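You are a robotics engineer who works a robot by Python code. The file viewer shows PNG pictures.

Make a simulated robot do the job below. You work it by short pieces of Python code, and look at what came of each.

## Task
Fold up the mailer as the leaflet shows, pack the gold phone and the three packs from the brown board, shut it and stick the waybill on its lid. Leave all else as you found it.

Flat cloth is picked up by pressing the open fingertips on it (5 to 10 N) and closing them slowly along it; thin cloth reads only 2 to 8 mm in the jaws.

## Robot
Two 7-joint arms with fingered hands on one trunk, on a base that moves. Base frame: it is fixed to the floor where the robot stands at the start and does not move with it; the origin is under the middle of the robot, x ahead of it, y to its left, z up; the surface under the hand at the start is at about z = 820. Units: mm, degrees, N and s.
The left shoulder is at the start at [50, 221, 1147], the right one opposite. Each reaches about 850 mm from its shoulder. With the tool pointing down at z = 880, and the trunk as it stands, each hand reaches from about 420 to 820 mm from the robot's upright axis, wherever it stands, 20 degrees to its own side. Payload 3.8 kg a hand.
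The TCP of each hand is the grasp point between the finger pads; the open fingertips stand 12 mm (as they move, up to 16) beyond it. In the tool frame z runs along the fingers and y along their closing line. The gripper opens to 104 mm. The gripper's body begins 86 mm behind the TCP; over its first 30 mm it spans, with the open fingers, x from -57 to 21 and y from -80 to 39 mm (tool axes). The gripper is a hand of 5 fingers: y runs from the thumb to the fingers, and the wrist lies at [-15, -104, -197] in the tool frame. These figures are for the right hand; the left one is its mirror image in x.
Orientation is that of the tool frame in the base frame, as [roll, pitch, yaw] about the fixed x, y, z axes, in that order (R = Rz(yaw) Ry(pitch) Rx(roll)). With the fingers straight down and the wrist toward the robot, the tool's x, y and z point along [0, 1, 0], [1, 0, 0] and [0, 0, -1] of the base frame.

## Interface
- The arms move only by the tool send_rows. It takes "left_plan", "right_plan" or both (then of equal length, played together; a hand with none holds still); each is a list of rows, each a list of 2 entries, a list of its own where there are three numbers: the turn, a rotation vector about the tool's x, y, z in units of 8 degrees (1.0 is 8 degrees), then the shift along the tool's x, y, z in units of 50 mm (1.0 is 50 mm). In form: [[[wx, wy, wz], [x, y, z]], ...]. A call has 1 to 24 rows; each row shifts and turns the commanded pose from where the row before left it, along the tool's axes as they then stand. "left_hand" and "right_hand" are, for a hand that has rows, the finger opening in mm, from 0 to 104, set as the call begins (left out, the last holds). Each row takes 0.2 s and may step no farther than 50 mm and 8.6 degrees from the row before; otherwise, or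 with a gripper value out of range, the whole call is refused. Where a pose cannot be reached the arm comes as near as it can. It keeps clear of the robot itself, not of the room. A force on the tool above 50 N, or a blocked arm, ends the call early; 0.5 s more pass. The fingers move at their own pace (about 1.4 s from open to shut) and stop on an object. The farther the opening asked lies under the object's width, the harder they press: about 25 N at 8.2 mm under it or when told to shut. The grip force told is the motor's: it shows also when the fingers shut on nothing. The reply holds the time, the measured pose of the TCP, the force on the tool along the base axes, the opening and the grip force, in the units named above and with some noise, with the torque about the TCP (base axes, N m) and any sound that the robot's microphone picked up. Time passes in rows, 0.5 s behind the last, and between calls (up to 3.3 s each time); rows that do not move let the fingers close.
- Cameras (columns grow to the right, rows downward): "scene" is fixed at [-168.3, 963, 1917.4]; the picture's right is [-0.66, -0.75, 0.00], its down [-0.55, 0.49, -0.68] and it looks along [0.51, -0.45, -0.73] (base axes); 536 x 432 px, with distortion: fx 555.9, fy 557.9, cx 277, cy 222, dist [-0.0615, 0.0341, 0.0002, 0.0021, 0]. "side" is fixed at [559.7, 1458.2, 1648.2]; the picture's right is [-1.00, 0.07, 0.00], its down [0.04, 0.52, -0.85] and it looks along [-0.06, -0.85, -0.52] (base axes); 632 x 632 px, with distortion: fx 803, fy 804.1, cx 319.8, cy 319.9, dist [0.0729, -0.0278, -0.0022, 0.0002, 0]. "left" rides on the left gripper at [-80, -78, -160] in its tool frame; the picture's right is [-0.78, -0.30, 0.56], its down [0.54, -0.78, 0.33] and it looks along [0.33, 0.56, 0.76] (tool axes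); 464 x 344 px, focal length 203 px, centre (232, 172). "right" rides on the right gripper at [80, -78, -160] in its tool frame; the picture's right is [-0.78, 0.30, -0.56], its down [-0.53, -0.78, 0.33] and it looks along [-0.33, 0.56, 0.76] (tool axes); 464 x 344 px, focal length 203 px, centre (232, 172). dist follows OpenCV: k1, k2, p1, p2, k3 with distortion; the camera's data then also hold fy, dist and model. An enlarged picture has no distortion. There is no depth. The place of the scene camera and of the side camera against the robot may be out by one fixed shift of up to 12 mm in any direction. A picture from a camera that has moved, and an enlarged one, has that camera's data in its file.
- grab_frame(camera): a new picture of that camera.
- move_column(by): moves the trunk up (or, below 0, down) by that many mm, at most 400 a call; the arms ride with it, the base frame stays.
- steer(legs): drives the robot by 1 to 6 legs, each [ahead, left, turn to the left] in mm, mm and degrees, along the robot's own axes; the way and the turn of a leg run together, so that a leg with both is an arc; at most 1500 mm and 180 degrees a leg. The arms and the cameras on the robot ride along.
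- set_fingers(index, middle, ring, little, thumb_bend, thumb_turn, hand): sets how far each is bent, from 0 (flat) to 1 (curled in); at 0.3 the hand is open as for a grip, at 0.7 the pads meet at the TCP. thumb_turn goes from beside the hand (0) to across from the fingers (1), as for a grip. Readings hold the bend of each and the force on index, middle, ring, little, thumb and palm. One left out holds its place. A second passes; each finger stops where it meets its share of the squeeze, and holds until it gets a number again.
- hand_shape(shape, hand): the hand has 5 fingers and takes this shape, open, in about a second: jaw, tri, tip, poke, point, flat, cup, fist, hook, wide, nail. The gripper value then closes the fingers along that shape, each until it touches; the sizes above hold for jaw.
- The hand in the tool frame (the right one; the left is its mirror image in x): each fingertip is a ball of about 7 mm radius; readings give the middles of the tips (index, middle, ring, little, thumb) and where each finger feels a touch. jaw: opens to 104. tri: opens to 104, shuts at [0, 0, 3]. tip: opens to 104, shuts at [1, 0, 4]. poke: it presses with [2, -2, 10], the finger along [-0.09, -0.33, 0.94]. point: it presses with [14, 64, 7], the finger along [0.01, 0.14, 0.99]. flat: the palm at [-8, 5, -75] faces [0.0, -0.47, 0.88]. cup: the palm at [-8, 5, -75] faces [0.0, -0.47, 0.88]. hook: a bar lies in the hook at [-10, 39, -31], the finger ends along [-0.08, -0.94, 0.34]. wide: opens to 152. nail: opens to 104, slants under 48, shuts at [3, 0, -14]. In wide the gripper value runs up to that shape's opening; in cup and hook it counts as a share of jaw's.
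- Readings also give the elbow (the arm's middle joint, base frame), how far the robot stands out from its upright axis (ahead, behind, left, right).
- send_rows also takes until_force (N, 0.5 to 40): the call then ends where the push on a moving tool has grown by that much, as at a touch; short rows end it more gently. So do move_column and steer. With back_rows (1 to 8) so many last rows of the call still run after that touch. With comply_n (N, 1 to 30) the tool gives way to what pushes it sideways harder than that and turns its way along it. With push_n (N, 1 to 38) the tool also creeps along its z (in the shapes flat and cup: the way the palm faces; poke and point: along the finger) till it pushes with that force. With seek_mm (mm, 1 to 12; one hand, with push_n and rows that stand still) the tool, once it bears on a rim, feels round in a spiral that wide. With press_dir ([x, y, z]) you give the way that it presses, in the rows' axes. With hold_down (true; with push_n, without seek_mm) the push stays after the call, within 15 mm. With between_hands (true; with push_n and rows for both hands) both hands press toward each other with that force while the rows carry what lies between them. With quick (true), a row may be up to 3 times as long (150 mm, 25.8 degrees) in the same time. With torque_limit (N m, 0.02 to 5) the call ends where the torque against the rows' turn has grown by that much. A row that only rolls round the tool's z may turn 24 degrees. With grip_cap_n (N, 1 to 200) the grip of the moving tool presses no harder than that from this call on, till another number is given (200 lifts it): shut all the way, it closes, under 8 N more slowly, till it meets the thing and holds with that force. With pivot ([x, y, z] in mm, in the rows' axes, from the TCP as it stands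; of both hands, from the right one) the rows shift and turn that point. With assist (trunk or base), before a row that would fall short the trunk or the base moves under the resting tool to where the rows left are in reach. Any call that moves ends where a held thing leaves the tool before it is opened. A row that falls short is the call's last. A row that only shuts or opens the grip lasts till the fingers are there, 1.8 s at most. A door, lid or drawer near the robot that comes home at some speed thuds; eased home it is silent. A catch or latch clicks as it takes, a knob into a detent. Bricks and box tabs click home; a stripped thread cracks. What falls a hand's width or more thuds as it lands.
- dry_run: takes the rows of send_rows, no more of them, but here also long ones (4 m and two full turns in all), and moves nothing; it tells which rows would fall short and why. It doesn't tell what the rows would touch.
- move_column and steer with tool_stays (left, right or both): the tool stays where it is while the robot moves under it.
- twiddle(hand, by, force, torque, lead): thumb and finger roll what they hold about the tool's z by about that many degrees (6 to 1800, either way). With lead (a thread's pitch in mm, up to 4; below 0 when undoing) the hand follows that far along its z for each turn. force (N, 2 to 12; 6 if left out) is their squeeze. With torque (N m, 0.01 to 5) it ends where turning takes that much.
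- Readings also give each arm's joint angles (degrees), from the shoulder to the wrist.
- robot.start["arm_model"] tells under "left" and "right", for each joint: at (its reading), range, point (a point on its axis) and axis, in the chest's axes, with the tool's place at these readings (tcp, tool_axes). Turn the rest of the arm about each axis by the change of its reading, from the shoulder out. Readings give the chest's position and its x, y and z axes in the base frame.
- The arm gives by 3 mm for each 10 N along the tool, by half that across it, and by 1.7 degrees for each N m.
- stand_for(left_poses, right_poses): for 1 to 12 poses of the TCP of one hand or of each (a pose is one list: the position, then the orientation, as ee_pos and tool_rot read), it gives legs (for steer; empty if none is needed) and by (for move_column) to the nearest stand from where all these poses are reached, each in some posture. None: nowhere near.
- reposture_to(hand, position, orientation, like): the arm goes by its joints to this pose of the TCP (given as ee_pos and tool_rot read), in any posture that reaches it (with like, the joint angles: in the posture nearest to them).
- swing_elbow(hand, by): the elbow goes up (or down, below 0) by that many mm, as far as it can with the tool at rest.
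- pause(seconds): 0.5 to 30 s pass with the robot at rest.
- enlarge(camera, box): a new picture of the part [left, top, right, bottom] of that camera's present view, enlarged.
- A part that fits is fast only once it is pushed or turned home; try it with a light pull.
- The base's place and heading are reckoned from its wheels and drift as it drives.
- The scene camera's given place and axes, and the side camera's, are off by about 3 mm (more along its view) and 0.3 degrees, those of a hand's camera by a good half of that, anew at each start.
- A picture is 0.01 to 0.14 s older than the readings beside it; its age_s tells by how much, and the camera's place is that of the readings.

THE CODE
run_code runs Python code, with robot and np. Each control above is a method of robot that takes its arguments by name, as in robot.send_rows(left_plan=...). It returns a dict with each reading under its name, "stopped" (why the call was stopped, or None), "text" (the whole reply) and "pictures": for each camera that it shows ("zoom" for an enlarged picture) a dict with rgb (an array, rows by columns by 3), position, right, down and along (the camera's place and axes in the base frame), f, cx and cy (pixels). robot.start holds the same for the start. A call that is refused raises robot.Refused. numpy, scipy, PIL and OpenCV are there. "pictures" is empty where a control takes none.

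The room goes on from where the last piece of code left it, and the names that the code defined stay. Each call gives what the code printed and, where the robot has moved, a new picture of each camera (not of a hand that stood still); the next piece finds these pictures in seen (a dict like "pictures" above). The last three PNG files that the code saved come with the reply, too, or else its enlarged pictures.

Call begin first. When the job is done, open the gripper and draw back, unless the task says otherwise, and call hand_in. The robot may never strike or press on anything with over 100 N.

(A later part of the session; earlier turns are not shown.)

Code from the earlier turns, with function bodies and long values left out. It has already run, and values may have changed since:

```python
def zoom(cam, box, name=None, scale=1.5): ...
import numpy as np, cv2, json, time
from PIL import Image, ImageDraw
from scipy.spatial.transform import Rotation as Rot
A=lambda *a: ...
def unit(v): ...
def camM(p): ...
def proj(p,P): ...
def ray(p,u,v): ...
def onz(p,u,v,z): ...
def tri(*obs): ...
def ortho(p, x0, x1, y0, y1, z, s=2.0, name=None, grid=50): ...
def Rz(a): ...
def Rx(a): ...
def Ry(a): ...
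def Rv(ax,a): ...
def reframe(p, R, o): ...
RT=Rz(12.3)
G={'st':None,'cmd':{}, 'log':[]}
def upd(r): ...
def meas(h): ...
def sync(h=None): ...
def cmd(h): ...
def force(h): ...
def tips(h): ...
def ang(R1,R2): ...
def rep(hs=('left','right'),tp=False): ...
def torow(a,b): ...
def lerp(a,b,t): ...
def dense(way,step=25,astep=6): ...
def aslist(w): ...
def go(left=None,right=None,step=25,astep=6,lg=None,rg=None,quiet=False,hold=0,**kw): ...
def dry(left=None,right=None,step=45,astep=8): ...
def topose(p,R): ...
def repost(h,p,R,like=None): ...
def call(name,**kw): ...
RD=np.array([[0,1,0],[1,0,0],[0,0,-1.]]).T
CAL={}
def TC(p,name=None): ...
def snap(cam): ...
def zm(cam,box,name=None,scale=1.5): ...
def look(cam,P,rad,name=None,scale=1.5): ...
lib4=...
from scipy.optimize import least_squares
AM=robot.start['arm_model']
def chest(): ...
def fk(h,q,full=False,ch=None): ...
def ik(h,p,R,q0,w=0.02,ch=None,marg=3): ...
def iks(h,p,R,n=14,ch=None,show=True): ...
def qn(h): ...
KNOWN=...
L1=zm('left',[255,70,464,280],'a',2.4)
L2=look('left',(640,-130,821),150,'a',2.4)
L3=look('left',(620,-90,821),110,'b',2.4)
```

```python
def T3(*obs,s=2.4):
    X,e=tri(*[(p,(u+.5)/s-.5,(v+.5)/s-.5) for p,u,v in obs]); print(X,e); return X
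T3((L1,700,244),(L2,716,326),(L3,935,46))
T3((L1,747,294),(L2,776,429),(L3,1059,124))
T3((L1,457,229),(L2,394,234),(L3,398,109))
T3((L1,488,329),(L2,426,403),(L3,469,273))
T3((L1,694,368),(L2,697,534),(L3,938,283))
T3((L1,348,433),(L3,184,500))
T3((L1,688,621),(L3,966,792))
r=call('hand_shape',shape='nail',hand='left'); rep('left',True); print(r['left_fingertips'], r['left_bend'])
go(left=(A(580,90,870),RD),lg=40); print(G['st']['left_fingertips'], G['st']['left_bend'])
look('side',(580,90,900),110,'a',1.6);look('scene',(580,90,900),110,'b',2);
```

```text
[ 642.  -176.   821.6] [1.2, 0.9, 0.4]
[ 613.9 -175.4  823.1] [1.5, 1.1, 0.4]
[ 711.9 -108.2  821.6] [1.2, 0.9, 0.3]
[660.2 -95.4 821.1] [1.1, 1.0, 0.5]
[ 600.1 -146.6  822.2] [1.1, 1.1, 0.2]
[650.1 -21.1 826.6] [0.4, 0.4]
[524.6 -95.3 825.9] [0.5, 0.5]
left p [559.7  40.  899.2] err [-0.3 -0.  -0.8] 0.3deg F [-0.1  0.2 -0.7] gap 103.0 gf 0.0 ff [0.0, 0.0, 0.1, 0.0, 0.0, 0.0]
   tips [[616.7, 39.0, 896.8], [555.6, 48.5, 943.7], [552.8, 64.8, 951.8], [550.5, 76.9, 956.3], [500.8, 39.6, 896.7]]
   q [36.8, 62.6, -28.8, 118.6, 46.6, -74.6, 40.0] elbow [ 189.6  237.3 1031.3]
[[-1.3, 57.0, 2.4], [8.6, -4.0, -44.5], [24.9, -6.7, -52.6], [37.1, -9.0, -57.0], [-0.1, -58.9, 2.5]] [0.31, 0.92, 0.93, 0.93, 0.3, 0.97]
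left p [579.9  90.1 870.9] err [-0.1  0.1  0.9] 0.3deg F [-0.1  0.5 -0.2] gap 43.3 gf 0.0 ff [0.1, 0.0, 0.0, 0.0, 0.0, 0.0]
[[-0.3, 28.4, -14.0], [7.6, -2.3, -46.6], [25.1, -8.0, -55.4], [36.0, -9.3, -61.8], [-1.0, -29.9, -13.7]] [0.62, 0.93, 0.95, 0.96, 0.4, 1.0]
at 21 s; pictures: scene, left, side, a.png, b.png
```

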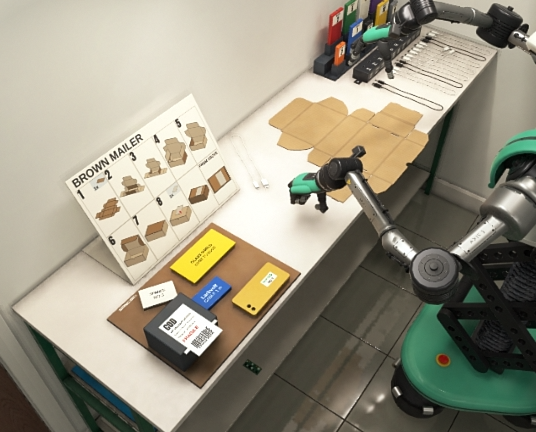

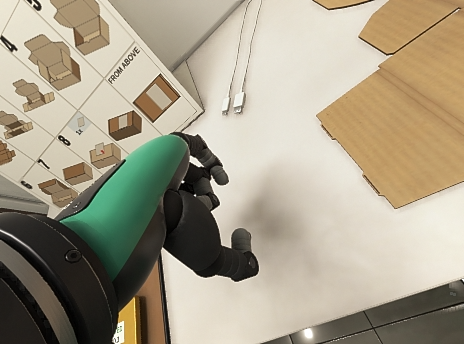

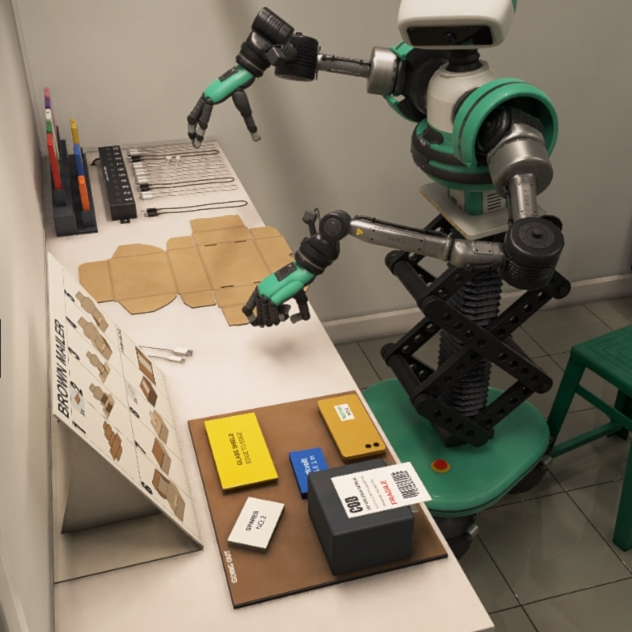

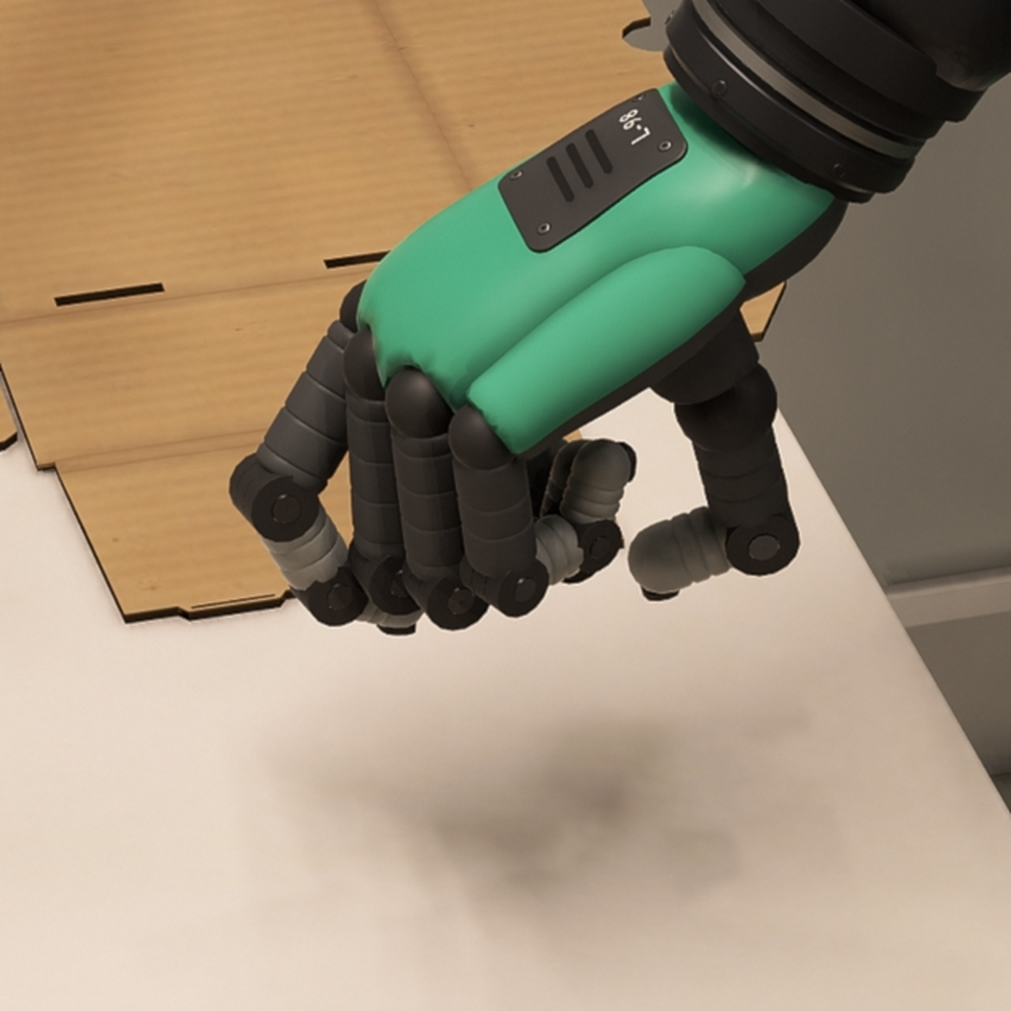

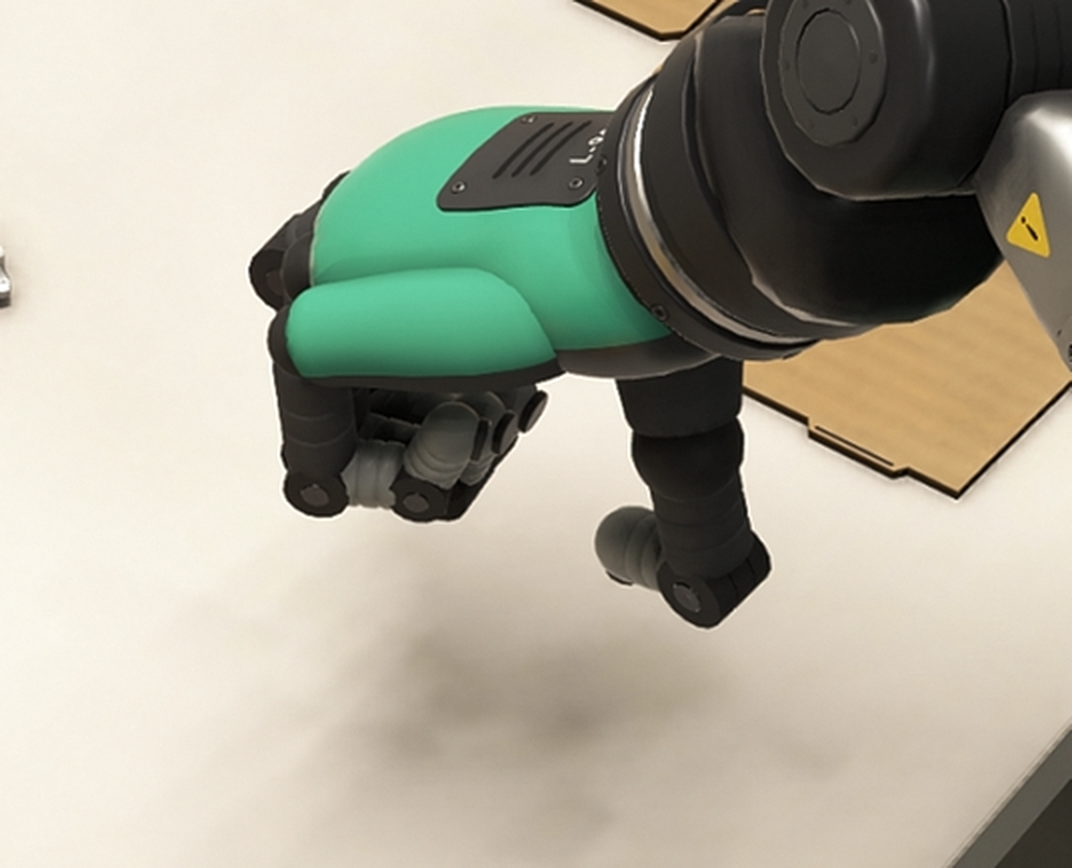

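```python
go(left=(A(580,90,830),RD))
go(left=(A(580,90,805),RD),step=3,until_force=2.5)
rep('left',True)
pn=look('left',(580,90,825),45,'a',2.4);look('side',(580,90,835),60,'b',1.6);look('scene',(580,90,835),60,'c',2);
```

```text
left p [578.5  90.1 829.6] err [-1.5  0.1 -0.4] 0.2deg F [ 0.3 -0.3 -0.7] gap 41.6 gf 0.1 ff [0.1, 0.0, 0.0, 0.0, 0.0, 0.0]
  >> left_touch: [[-5.0, 25.4, -6.9], -, -, -, -] | stopped in row 8 (left hand): the force on the tool changed by as much as was asked; the commanded pose now lies on the row's line, as far along as the tool got
STOPPED stopped in row 8 (left hand): the force on the tool changed by as much as was asked; the commanded pose now lies on the row's line, as far along as the tool got
left p [580.3  89.9 813.7] err [0. 0. 0.] 0.0deg F [ 0.6 -0.1  1.4] gap 41.6 gf 0.0 ff [1.4, 0.1, 0.0, 0.0, 0.0, 0.1]
left p [580.3  89.9 813.7] err [0. 0. 0.] 0.0deg F [ 0.6 -0.1  1.4] gap 41.6 gf 0.0 ff [1.4, 0.1, 0.0, 0.0, 0.0, 0.1]
   tips [[606.8, 89.7, 827.7], [578.0, 97.5, 860.3], [572.3, 115.0, 869.1], [571.0, 125.9, 875.5], [552.1, 87.8, 828.8]]
   q [30.1, 62.8, -31.4, 106.0, 44.6, -58.5, 33.7] elbow [ 174.5  235.9 1020. ]
at 24 s; pictures: scene, left, side, a.png, b.png, c.png
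```

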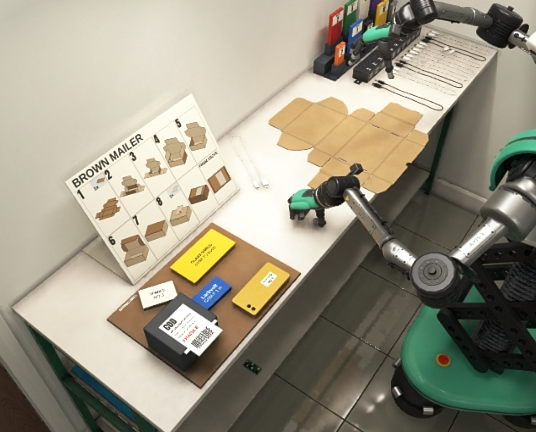

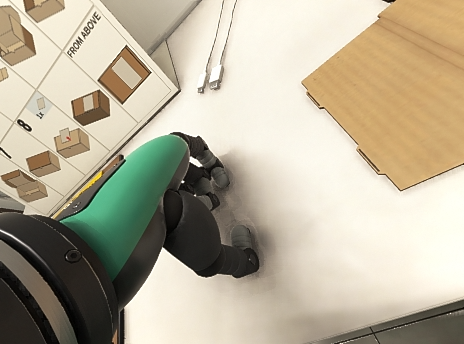

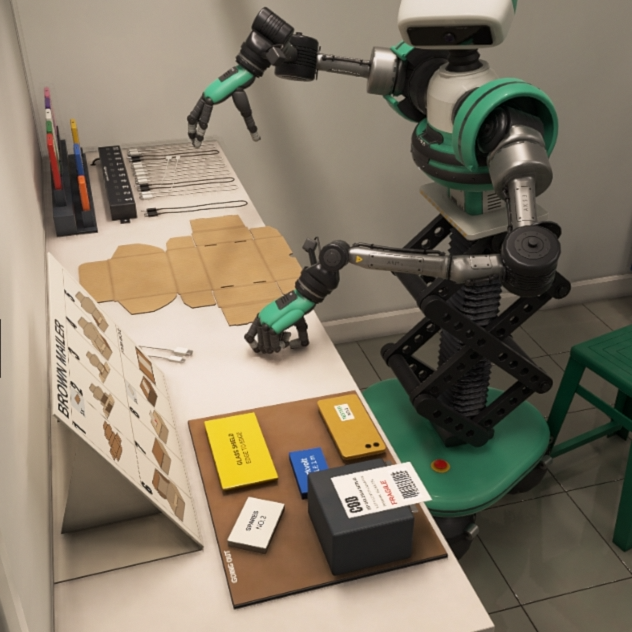

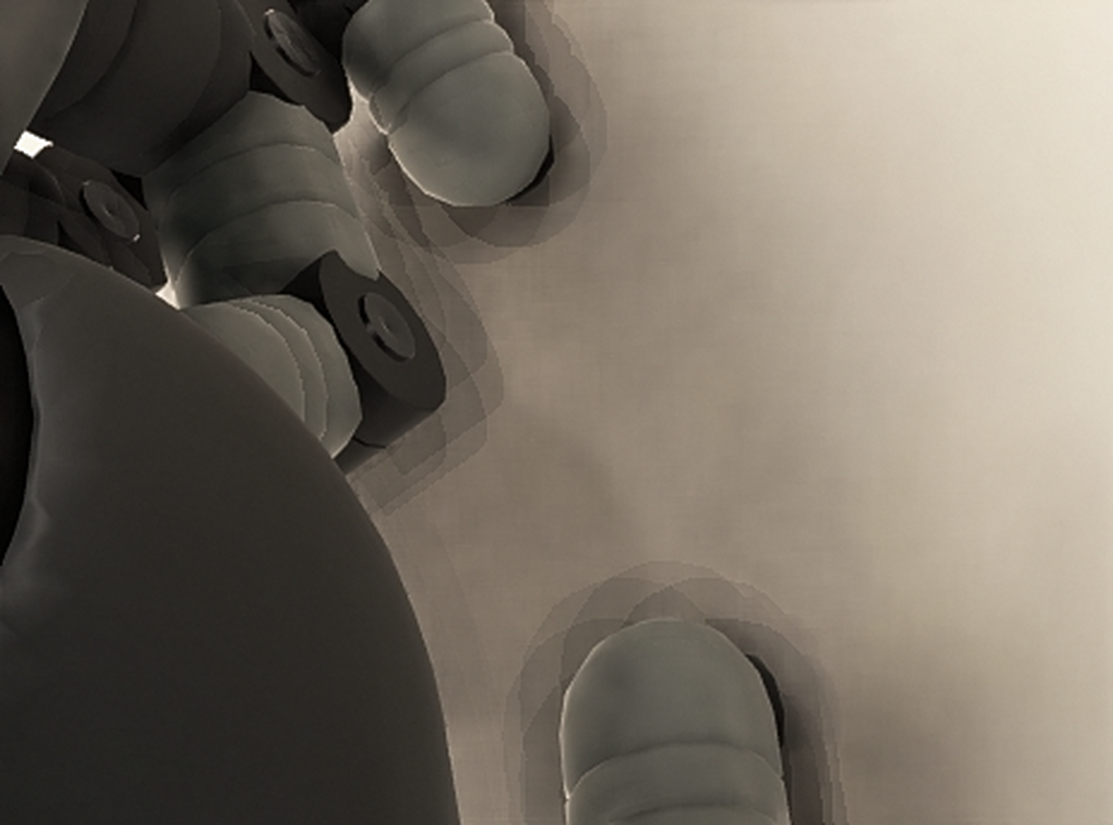

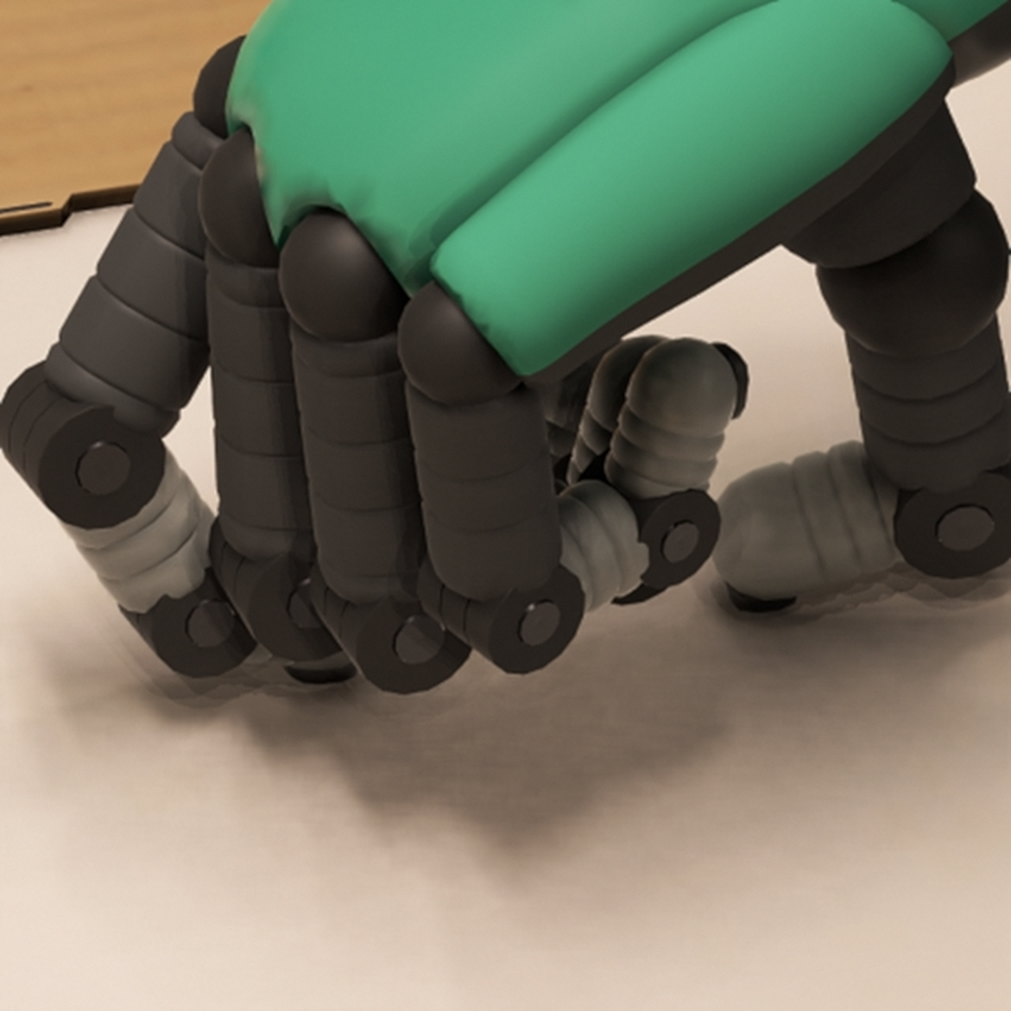

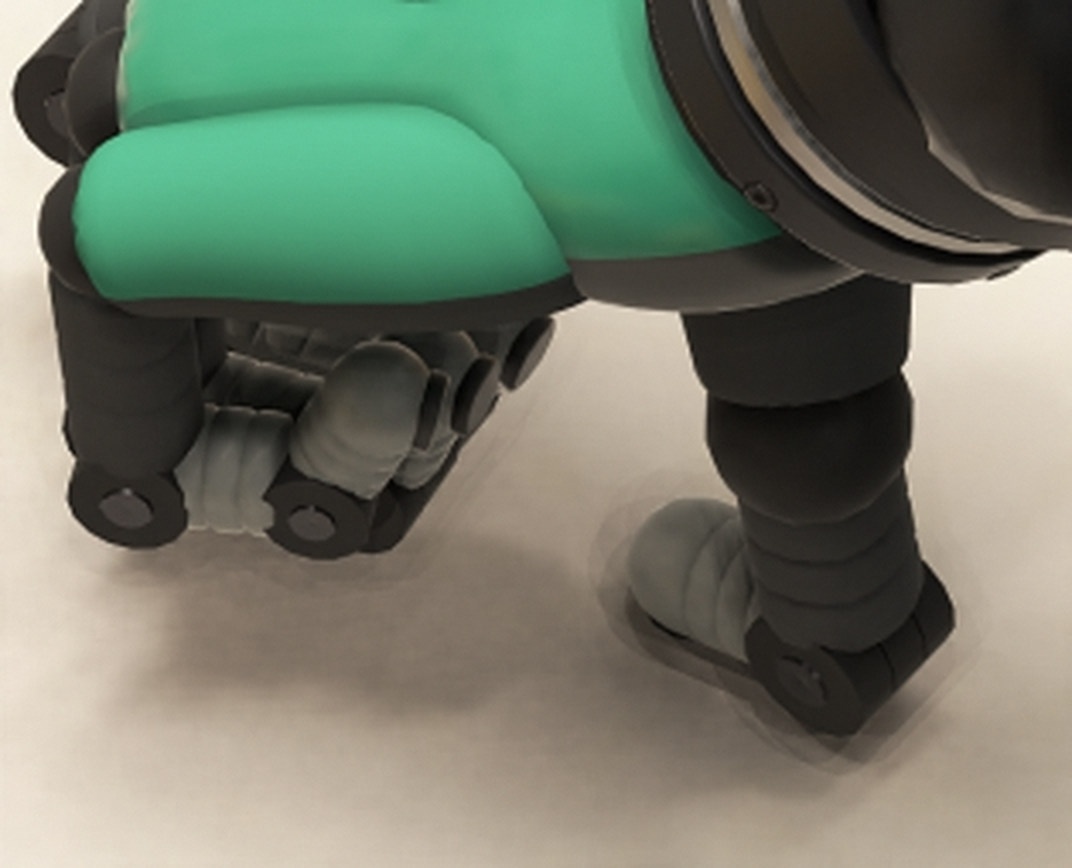

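```python
go(left=[(A(580,90,900),RD),(A(600,-60,1080),RD)])
go(right=(A(560,-470,1080),RD))
M1=look('left',(660,-240,822),330,None)
M2=look('right',(660,-300,822),330,None)
ortho(M1,440,940,-540,0,822,2.2,'a',grid=50); ortho(M2,440,940,-540,0,822,2.2,'b',grid=50);
```

```text
left p [ 599.7  -59.9 1080.7] err [-0.3  0.1  0.7] 0.2deg F [ 0.3 -0.4 -0.7] gap 41.6 gf 0.0 ff [0.1, 0.1, 0.0, 0.0, 0.0, 0.0]
right p [ 561.2 -468.7 1080.9] err [1.2 1.3 0.9] 0.3deg F [-0.4 -0.5  0.4] gap 103.9 gf 0.1 ff [0.0, 0.2, 0.1, 0.0, 0.0, 0.0]
at 30 s; pictures: scene, right, left, side, a.png, b.png
```

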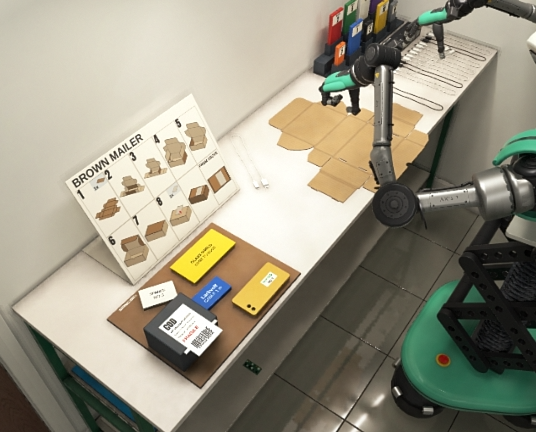

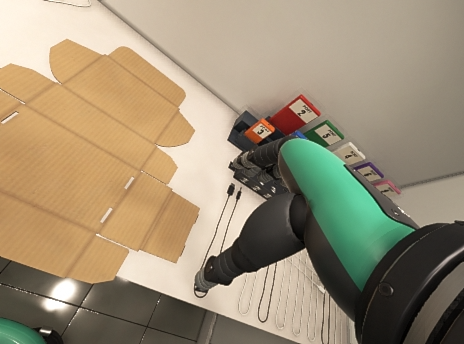

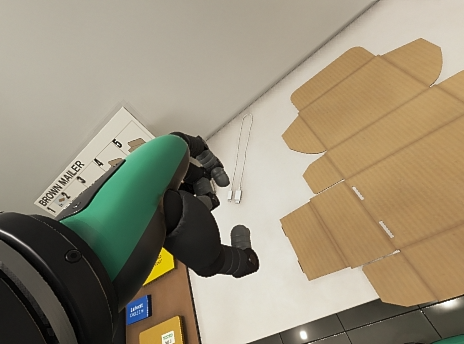

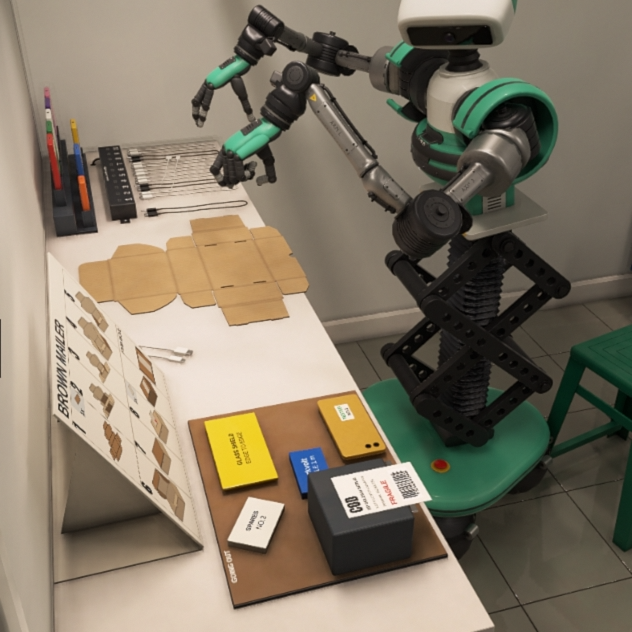

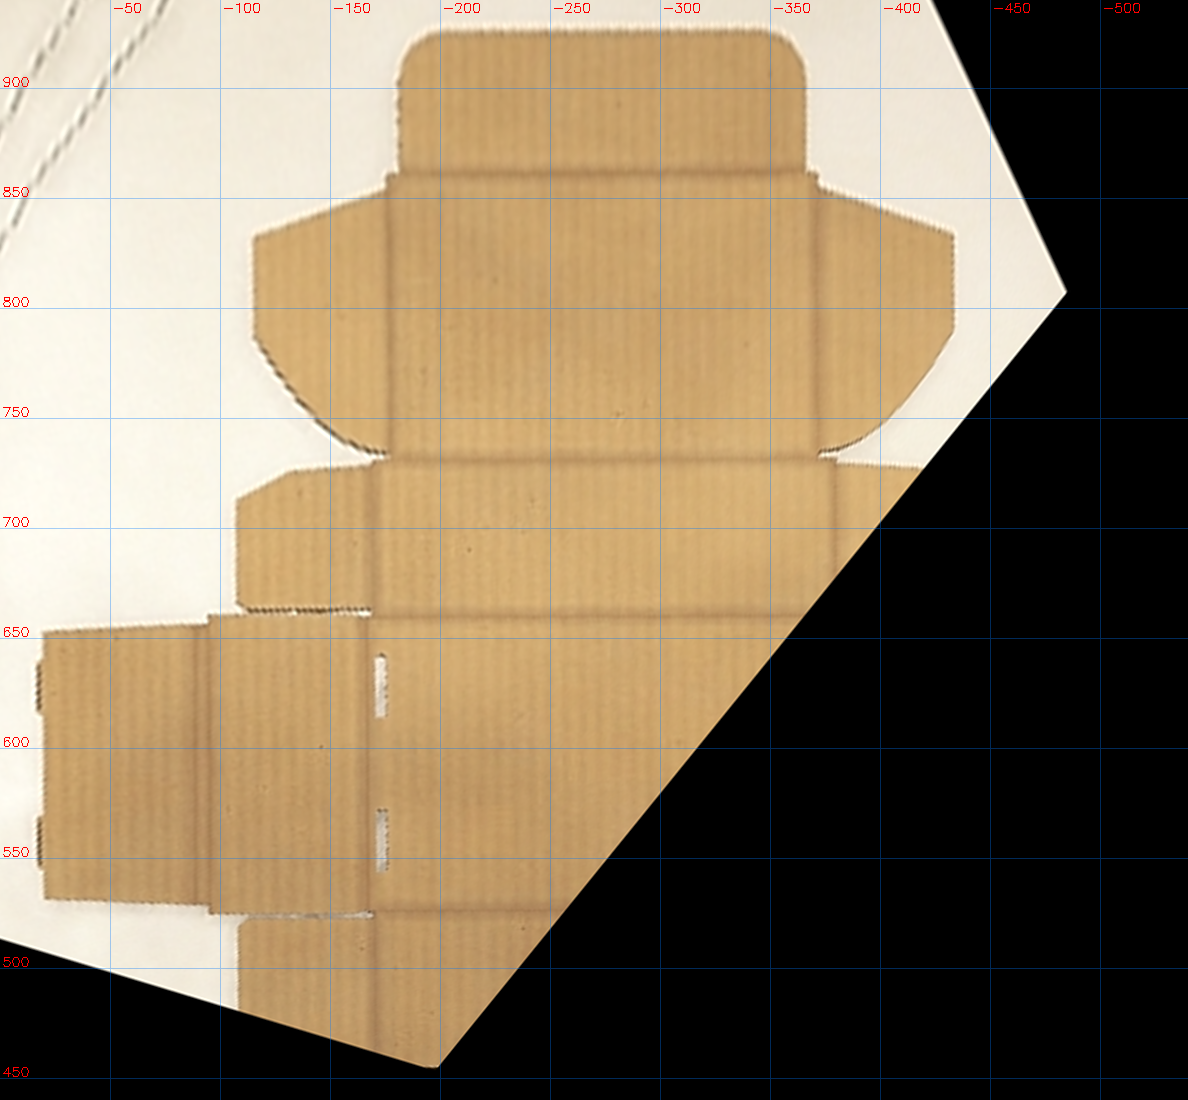

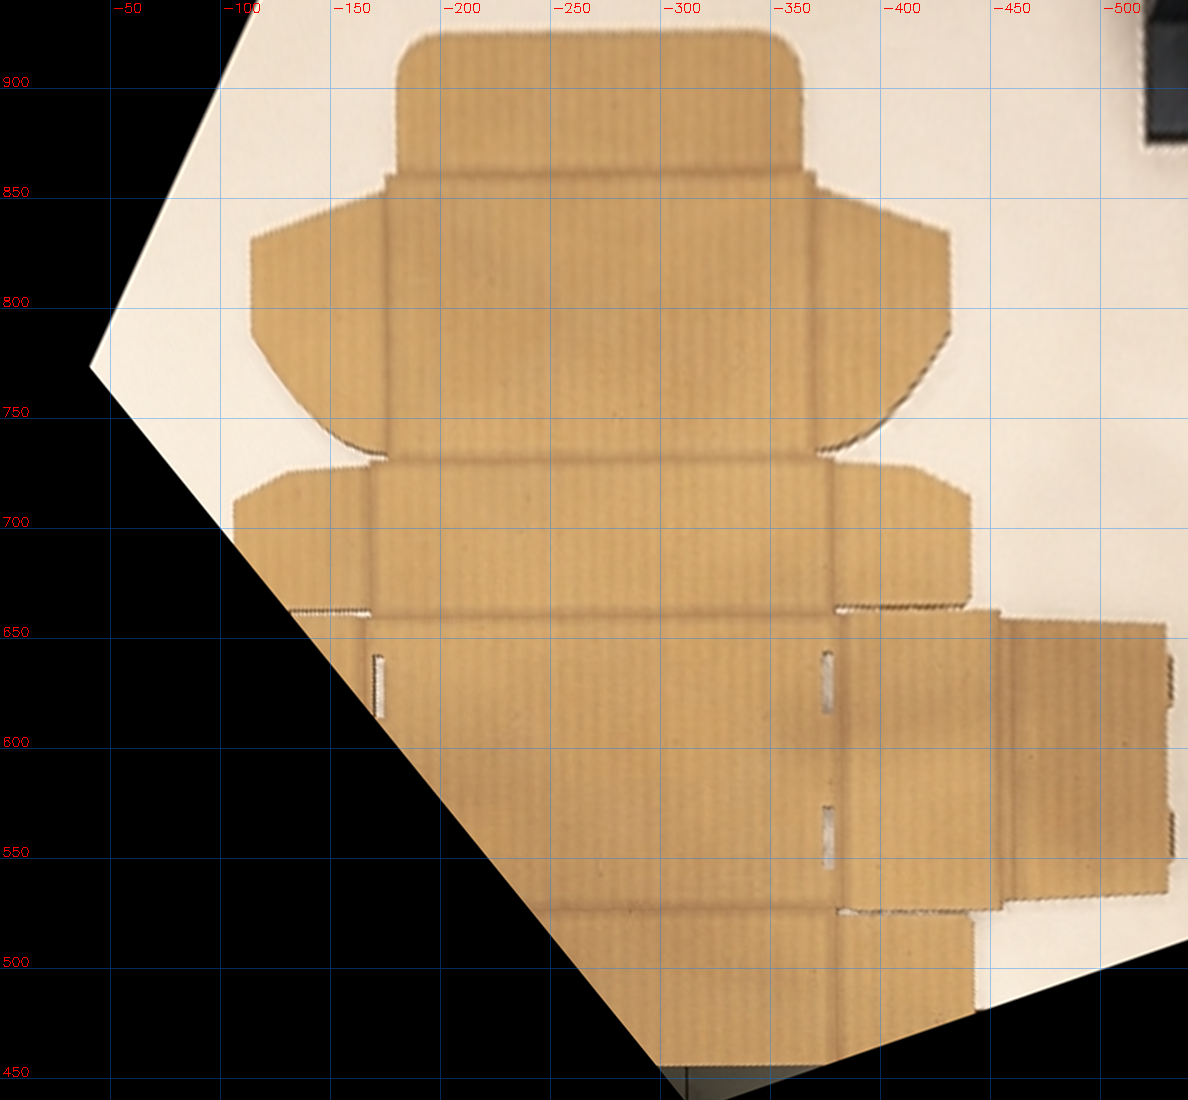

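```python
lib5=r'''
ZT=820.5
def mir(P,sa=1,sb=1): return [(a*sa,b*sb) for a,b in P]
ear=[(69.5,105),(69.5,163),(73,167),(119,167),(132,143),(135.5,105)]
wing=[(140,97),(142.5,111),(151,125),(169,141),(195,159),(240,159),(260,97)]
outer=[(-68,108),(-68,180),(68,180),(68,108)]
spine=[(-64,180),(-64,185.5),(64,185.5),(64,180)]
inner=[(-64,185.5),(-61,255),(-48,255),(-46,258),(-24,258),(-22,255),(22,255),(24,258),(46,258),(48,255),(61,255),(64,185.5)]
PAN={'base':(None,None,None,[(-67,-108),(-67,108),(67,108),(67,-108)]),
 'F':('base',(-67,0),(0,1),[(-67,-105),(-137.5,-105),(-137.5,-10),(-130,-7),(-127.5,0),(-130,7),(-137.5,10),(-137.5,105),(-67,105)]),
 'B':('base',(67,0),(0,-1),[(67,-105),(137.5,-105),(137.5,105),(67,105)]),
 'lid':('B',(137.5,0),(0,-1),[(137.5,-97),(268,-97),(268,97),(137.5,97)]),
 'tuck':('lid',(268,0),(0,-1),[(268,-92.5),(312,-92.5),(326,-87),(332,-73),(332,73),(326,87),(312,92.5),(268,92.5)])}
for n,s in (('L',1),('R',-1)):
    PAN['eB'+n]=('B',(0,105*s),(s,0),mir(ear,1,s)); PAN['eF'+n]=('F',(0,105*s),(s,0),mir(ear,-1,s))
    PAN['w'+n]=('lid',(0,97*s),(s,0),mir(wing,1,s)); PAN['o'+n]=('base',(0,108*s),(s,0),mir(outer,1,s))
    PAN['s'+n]=('o'+n,(0,180*s),(s,0),mir(spine,1,s)); PAN['i'+n]=('s'+n,(0,185.5*s),(s,0),mir(inner,1,s))
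BX=dict(u=593.5,v=-274.5,yaw=0.3)
def xf(name,B=None):
    B=B or BX
    par,pt,ax,_=PAN[name]
    if par is None: return Rz(B['yaw'])@Ry(B.get('pitch',0))@Rx(B.get('roll',0)),A(B['u'],B['v'],ZT+0.8+B.get('dz',0))
    R,t=xf(par,B); c=A(*pt,0); Q=Rv(A(*ax,0),B.get(name,0))
    return R@Q, R@(c-Q@c)+t
def pt(name,a,b,n=0,B=None,**kw):
    B=dict(B or BX); B.update(kw); R,t=xf(name,B); return R@A(a,b,n)+t
def W(a,b,z=0): return pt('base',a,b,z-0.8)     # box frame -> table frame, z above table
def toB(P): R,t=xf('base'); return (np.array(P)-t)@R+A(0,0,0.8)
def poly(name,B=None):
    R,t=xf(name,B); return np.array([R@A(a,b,0)+t for a,b in PAN[name][3]])
def over(p,name,B=None,scale=2,pts=None,names=None):
    im=cv2.resize(p['rgb'],None,fx=scale,fy=scale,interpolation=cv2.INTER_CUBIC); ov=im.copy()
    f=lambda P:((proj(p,P)+.5)*scale-.5)
    for k in (names if names is not None else PAN):
        P=poly(k,B)
        if ((P-p['position'])@p['along']).min()<20: continue
        cv2.polylines(ov,[np.round(f(P)*16).astype(np.int32)],True,(0,60,255),1,cv2.LINE_AA,4)
    if names is None or 'base' in names:
      for sa in(1,-1):
        for sb in (1,-1):
            P=np.array([pt('base',a*sa,b*sb,0.8,B) for a,b in [(21,99.5),(49,99.5),(49,104.5),(21,104.5)]])
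            cv2.polylines(ov,[np.round(f(P)*16).astype(np.int32)],True,(255,0,0),1,cv2.LINE_AA,4)
    if pts is not None:
        for P in pts: cv2.circle(ov,tuple(int(x) for x in np.round(f(np.array(P)))),4,(255,0,255),1,cv2.LINE_AA)
    im=cv2.addWeighted(im,0.35,ov,0.65,0)
    Image.fromarray(im).save(name+'.png')
def fitB(obs,free,B=None,prior=0.01):
    # obs: (cam, panel,a,b, u,v, scale)
    B=dict(B or BX); x0=np.array([B.get(k,0) for k in free],float)
    def f(x):
        C=dict(B); C.update(zip(free,x)); r=[]
        for p,n,a,b,u,v,s in obs:
            P=pt(n,a,b,0,C); d=(P-p['position'])@p['along']
            r+=list((proj(p,P)-A((u+.5)/s-.5,(v+.5)/s-.5))*d/p['f'])
        return np.r_[r,prior*(x-x0)]
    s=least_squares(f,x0); B.update({k:round(float(x),1) for k,x in zip(free,s.x)})
    print({k:B[k] for k in free},'res',np.linalg.norm(s.fun[:2*len(obs)].reshape(-1,2),axis=1)); return B
'''
open('lib5.py','w').write(lib5); exec(lib5)
go(left=(A(520,60,1080),RD),right=(A(520,-520,1080),RD))
C1=zm('side',[70,180,320,350]); C2=zm('scene',[260,85,440,215])
over(C1,'a',scale=1.8); over(C2,'b',scale=2.2)
```

```text
left p [ 520.2   61.7 1079.3] err [ 0.2  1.7 -0.7] 0.3deg F [ 0.2  0.6 -0.1] gap 41.6 gf 0.1 ff [0.1, 0.0, 0.0, 0.0, 0.1, 0.0]
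right p [ 520.4 -519.  1080.2] err [0.4 1.  0.2] 0.2deg F [-0.1  0.2  0.1] gap 103.9 gf 0.1 ff [0.1, 0.0, 0.0, 0.1, 0.1, 0.1]
at 31 s; pictures: scene, right, left, side, a.png, b.png
```

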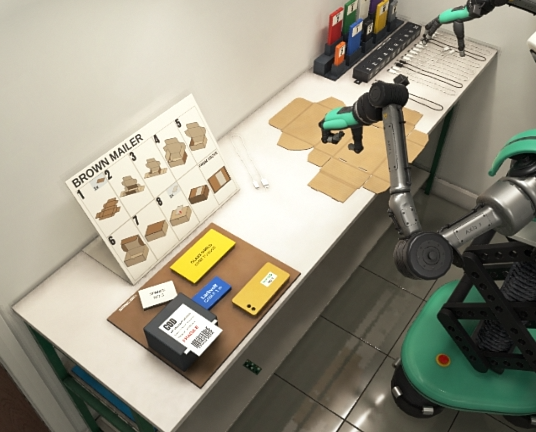

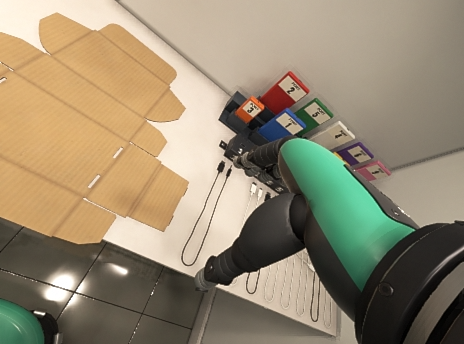

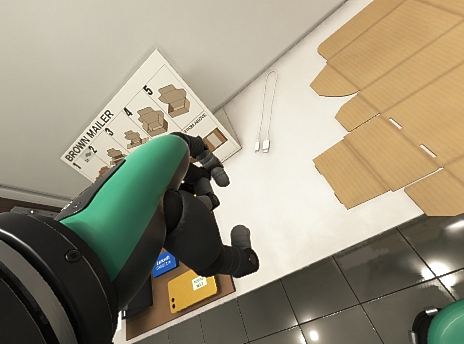

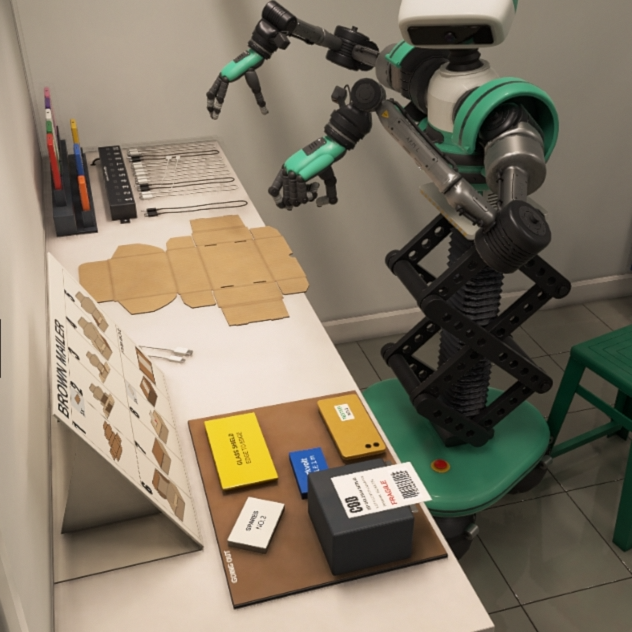

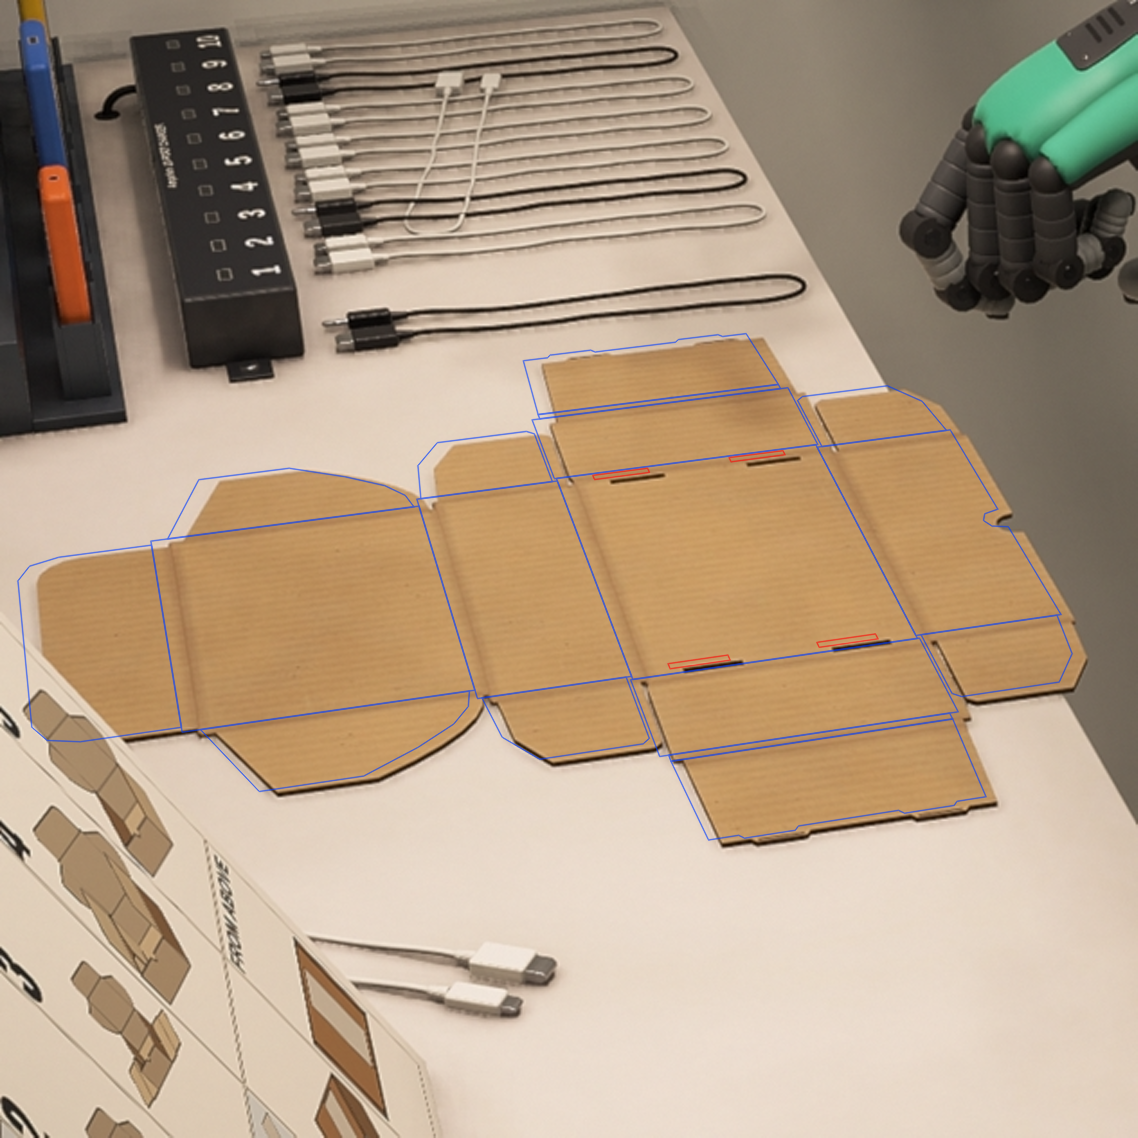

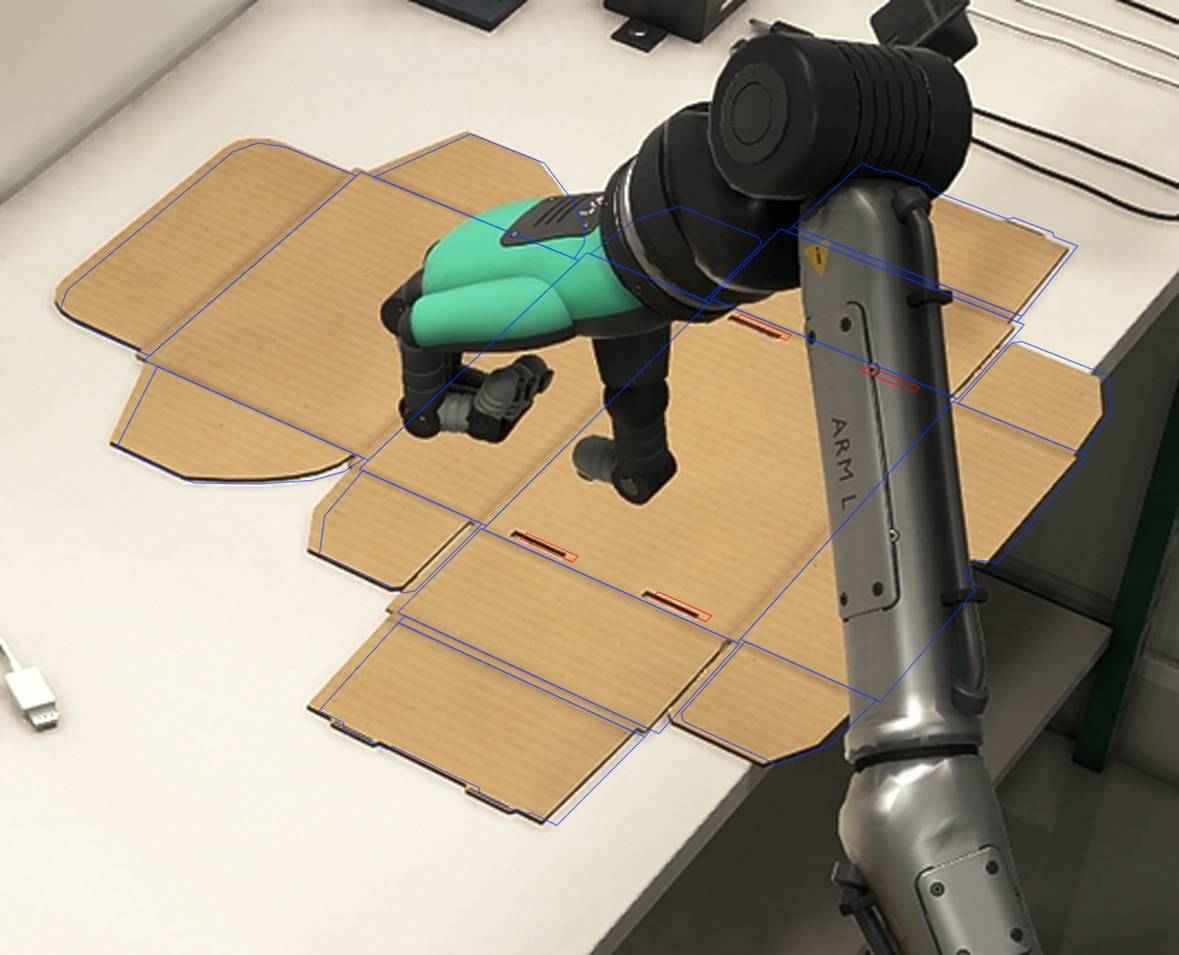

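```python
def calib(p,obs,s,name):
    def mk(x):
        q=dict(p); q['position']=p['position']+x[:3]; Rc=Rot.from_rotvec(np.radians(x[3:])).as_matrix()
        for k in ('right','down','along'): q[k]=Rc@p[k]
        return q,Rc
    def f(x):
        q,_=mk(x); r=[]
        for n,a,b,u,v in obs:
            P=pt(n,a,b,1.2); d=(P-q['position'])@q['along']; r+=list((proj(q,P)-A((u+.5)/s-.5,(v+.5)/s-.5))*d/q['f'])
        return np.r_[r,x[:3]/15,x[3:]/0.6]
    o=least_squares(f,np.zeros(6)); print(name,o.x.round(2).tolist(),np.linalg.norm(o.fun[:-6].reshape(-1,2),axis=1))
    CAL[name]=(mk(o.x)[1],o.x[:3])
calib(C1,[('iL',61,255,720,842),('iL',-61,255,996,801),('iR',61,-255,542,364),('iR',-61,-255,764,338),('wL',240,159,277,791),('wL',195,159,379,776),('wR',240,-159,219,481),('eBL',119,167,551,761),('oL',-68,180,969,717),('oL',68,180,672,759),('oR',68,-180,550,424),('oR',-68,-180,805,393),('F',-137.5,105,1074,622),('F',-137.5,-105,967,436)],1.8,'side')
calib(C2,[('iL',61,255,308,706),('iL',-61,255,542,820),('wL',240,159,111,442),('wR',240,-159,468,131),('iR',-61,-255,1068,249),('eBL',119,167,308,549),('oL',68,180,386,609),('lid',268,-98,358,168),('eFR',-119,-167,1102,376)],2.2,'scene')
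# hand shapes for a straight finger
call('set_fingers',hand='left',index=0,middle=1,ring=1,little=1,thumb_bend=0.8,thumb_turn=0.6); print(G['st']['left_fingertips'],G['st']['left_bend'])
call('hand_shape',hand='right',shape='point'); print(G['st']['right_fingertips'],G['st']['right_bend'])
p=look('side',meas('left')[0]+A(20,0,40),130); over(p,'a',scale=1.5,pts=list(tips('left'))+[meas('left')[0]],names=[])
p=look('side',meas('right')[0]+A(0,0,60),150); over(p,'b',scale=1.5,pts=list(tips('right'))+[meas('right')[0]],names=[])
```

```text
side [-4.49, 8.7, 6.17, -0.03, 0.17, 0.56] [0.2 0.2 0.3 0.4 1.  0.2 0.2 1.1 0.4 0.3 0.4 0.  0.7 0.7]
scene [-11.8, -1.24, 4.53, -0.06, 0.16, 0.44] [0.4 0.5 0.8 0.8 1.5 1.  0.6 0.1 1.5]
  >> left_mean force: [-0.02, 0.18, 0.27] | right_mean force: [-0.02, 0.04, 0.07]
[[-8.4, 54.2, -7.4], [7.9, -7.9, -58.0], [25.5, -9.9, -62.5], [35.7, -9.6, -66.3], [-17.2, 14.4, -14.1]] [0.38, 1.0, 1.0, 1.0, 0.8, 0.88]
[[14.4, 63.6, 0.4], [-8.9, -7.1, -50.6], [-24.1, -11.3, -56.7], [-36.4, -11.0, -59.2], [18.3, 33.8, -26.8]] [0.26, 0.96, 0.96, 0.95, 1.0, 0.57]
at 34 s; pictures: scene, right, left, side, a.png, b.png
```

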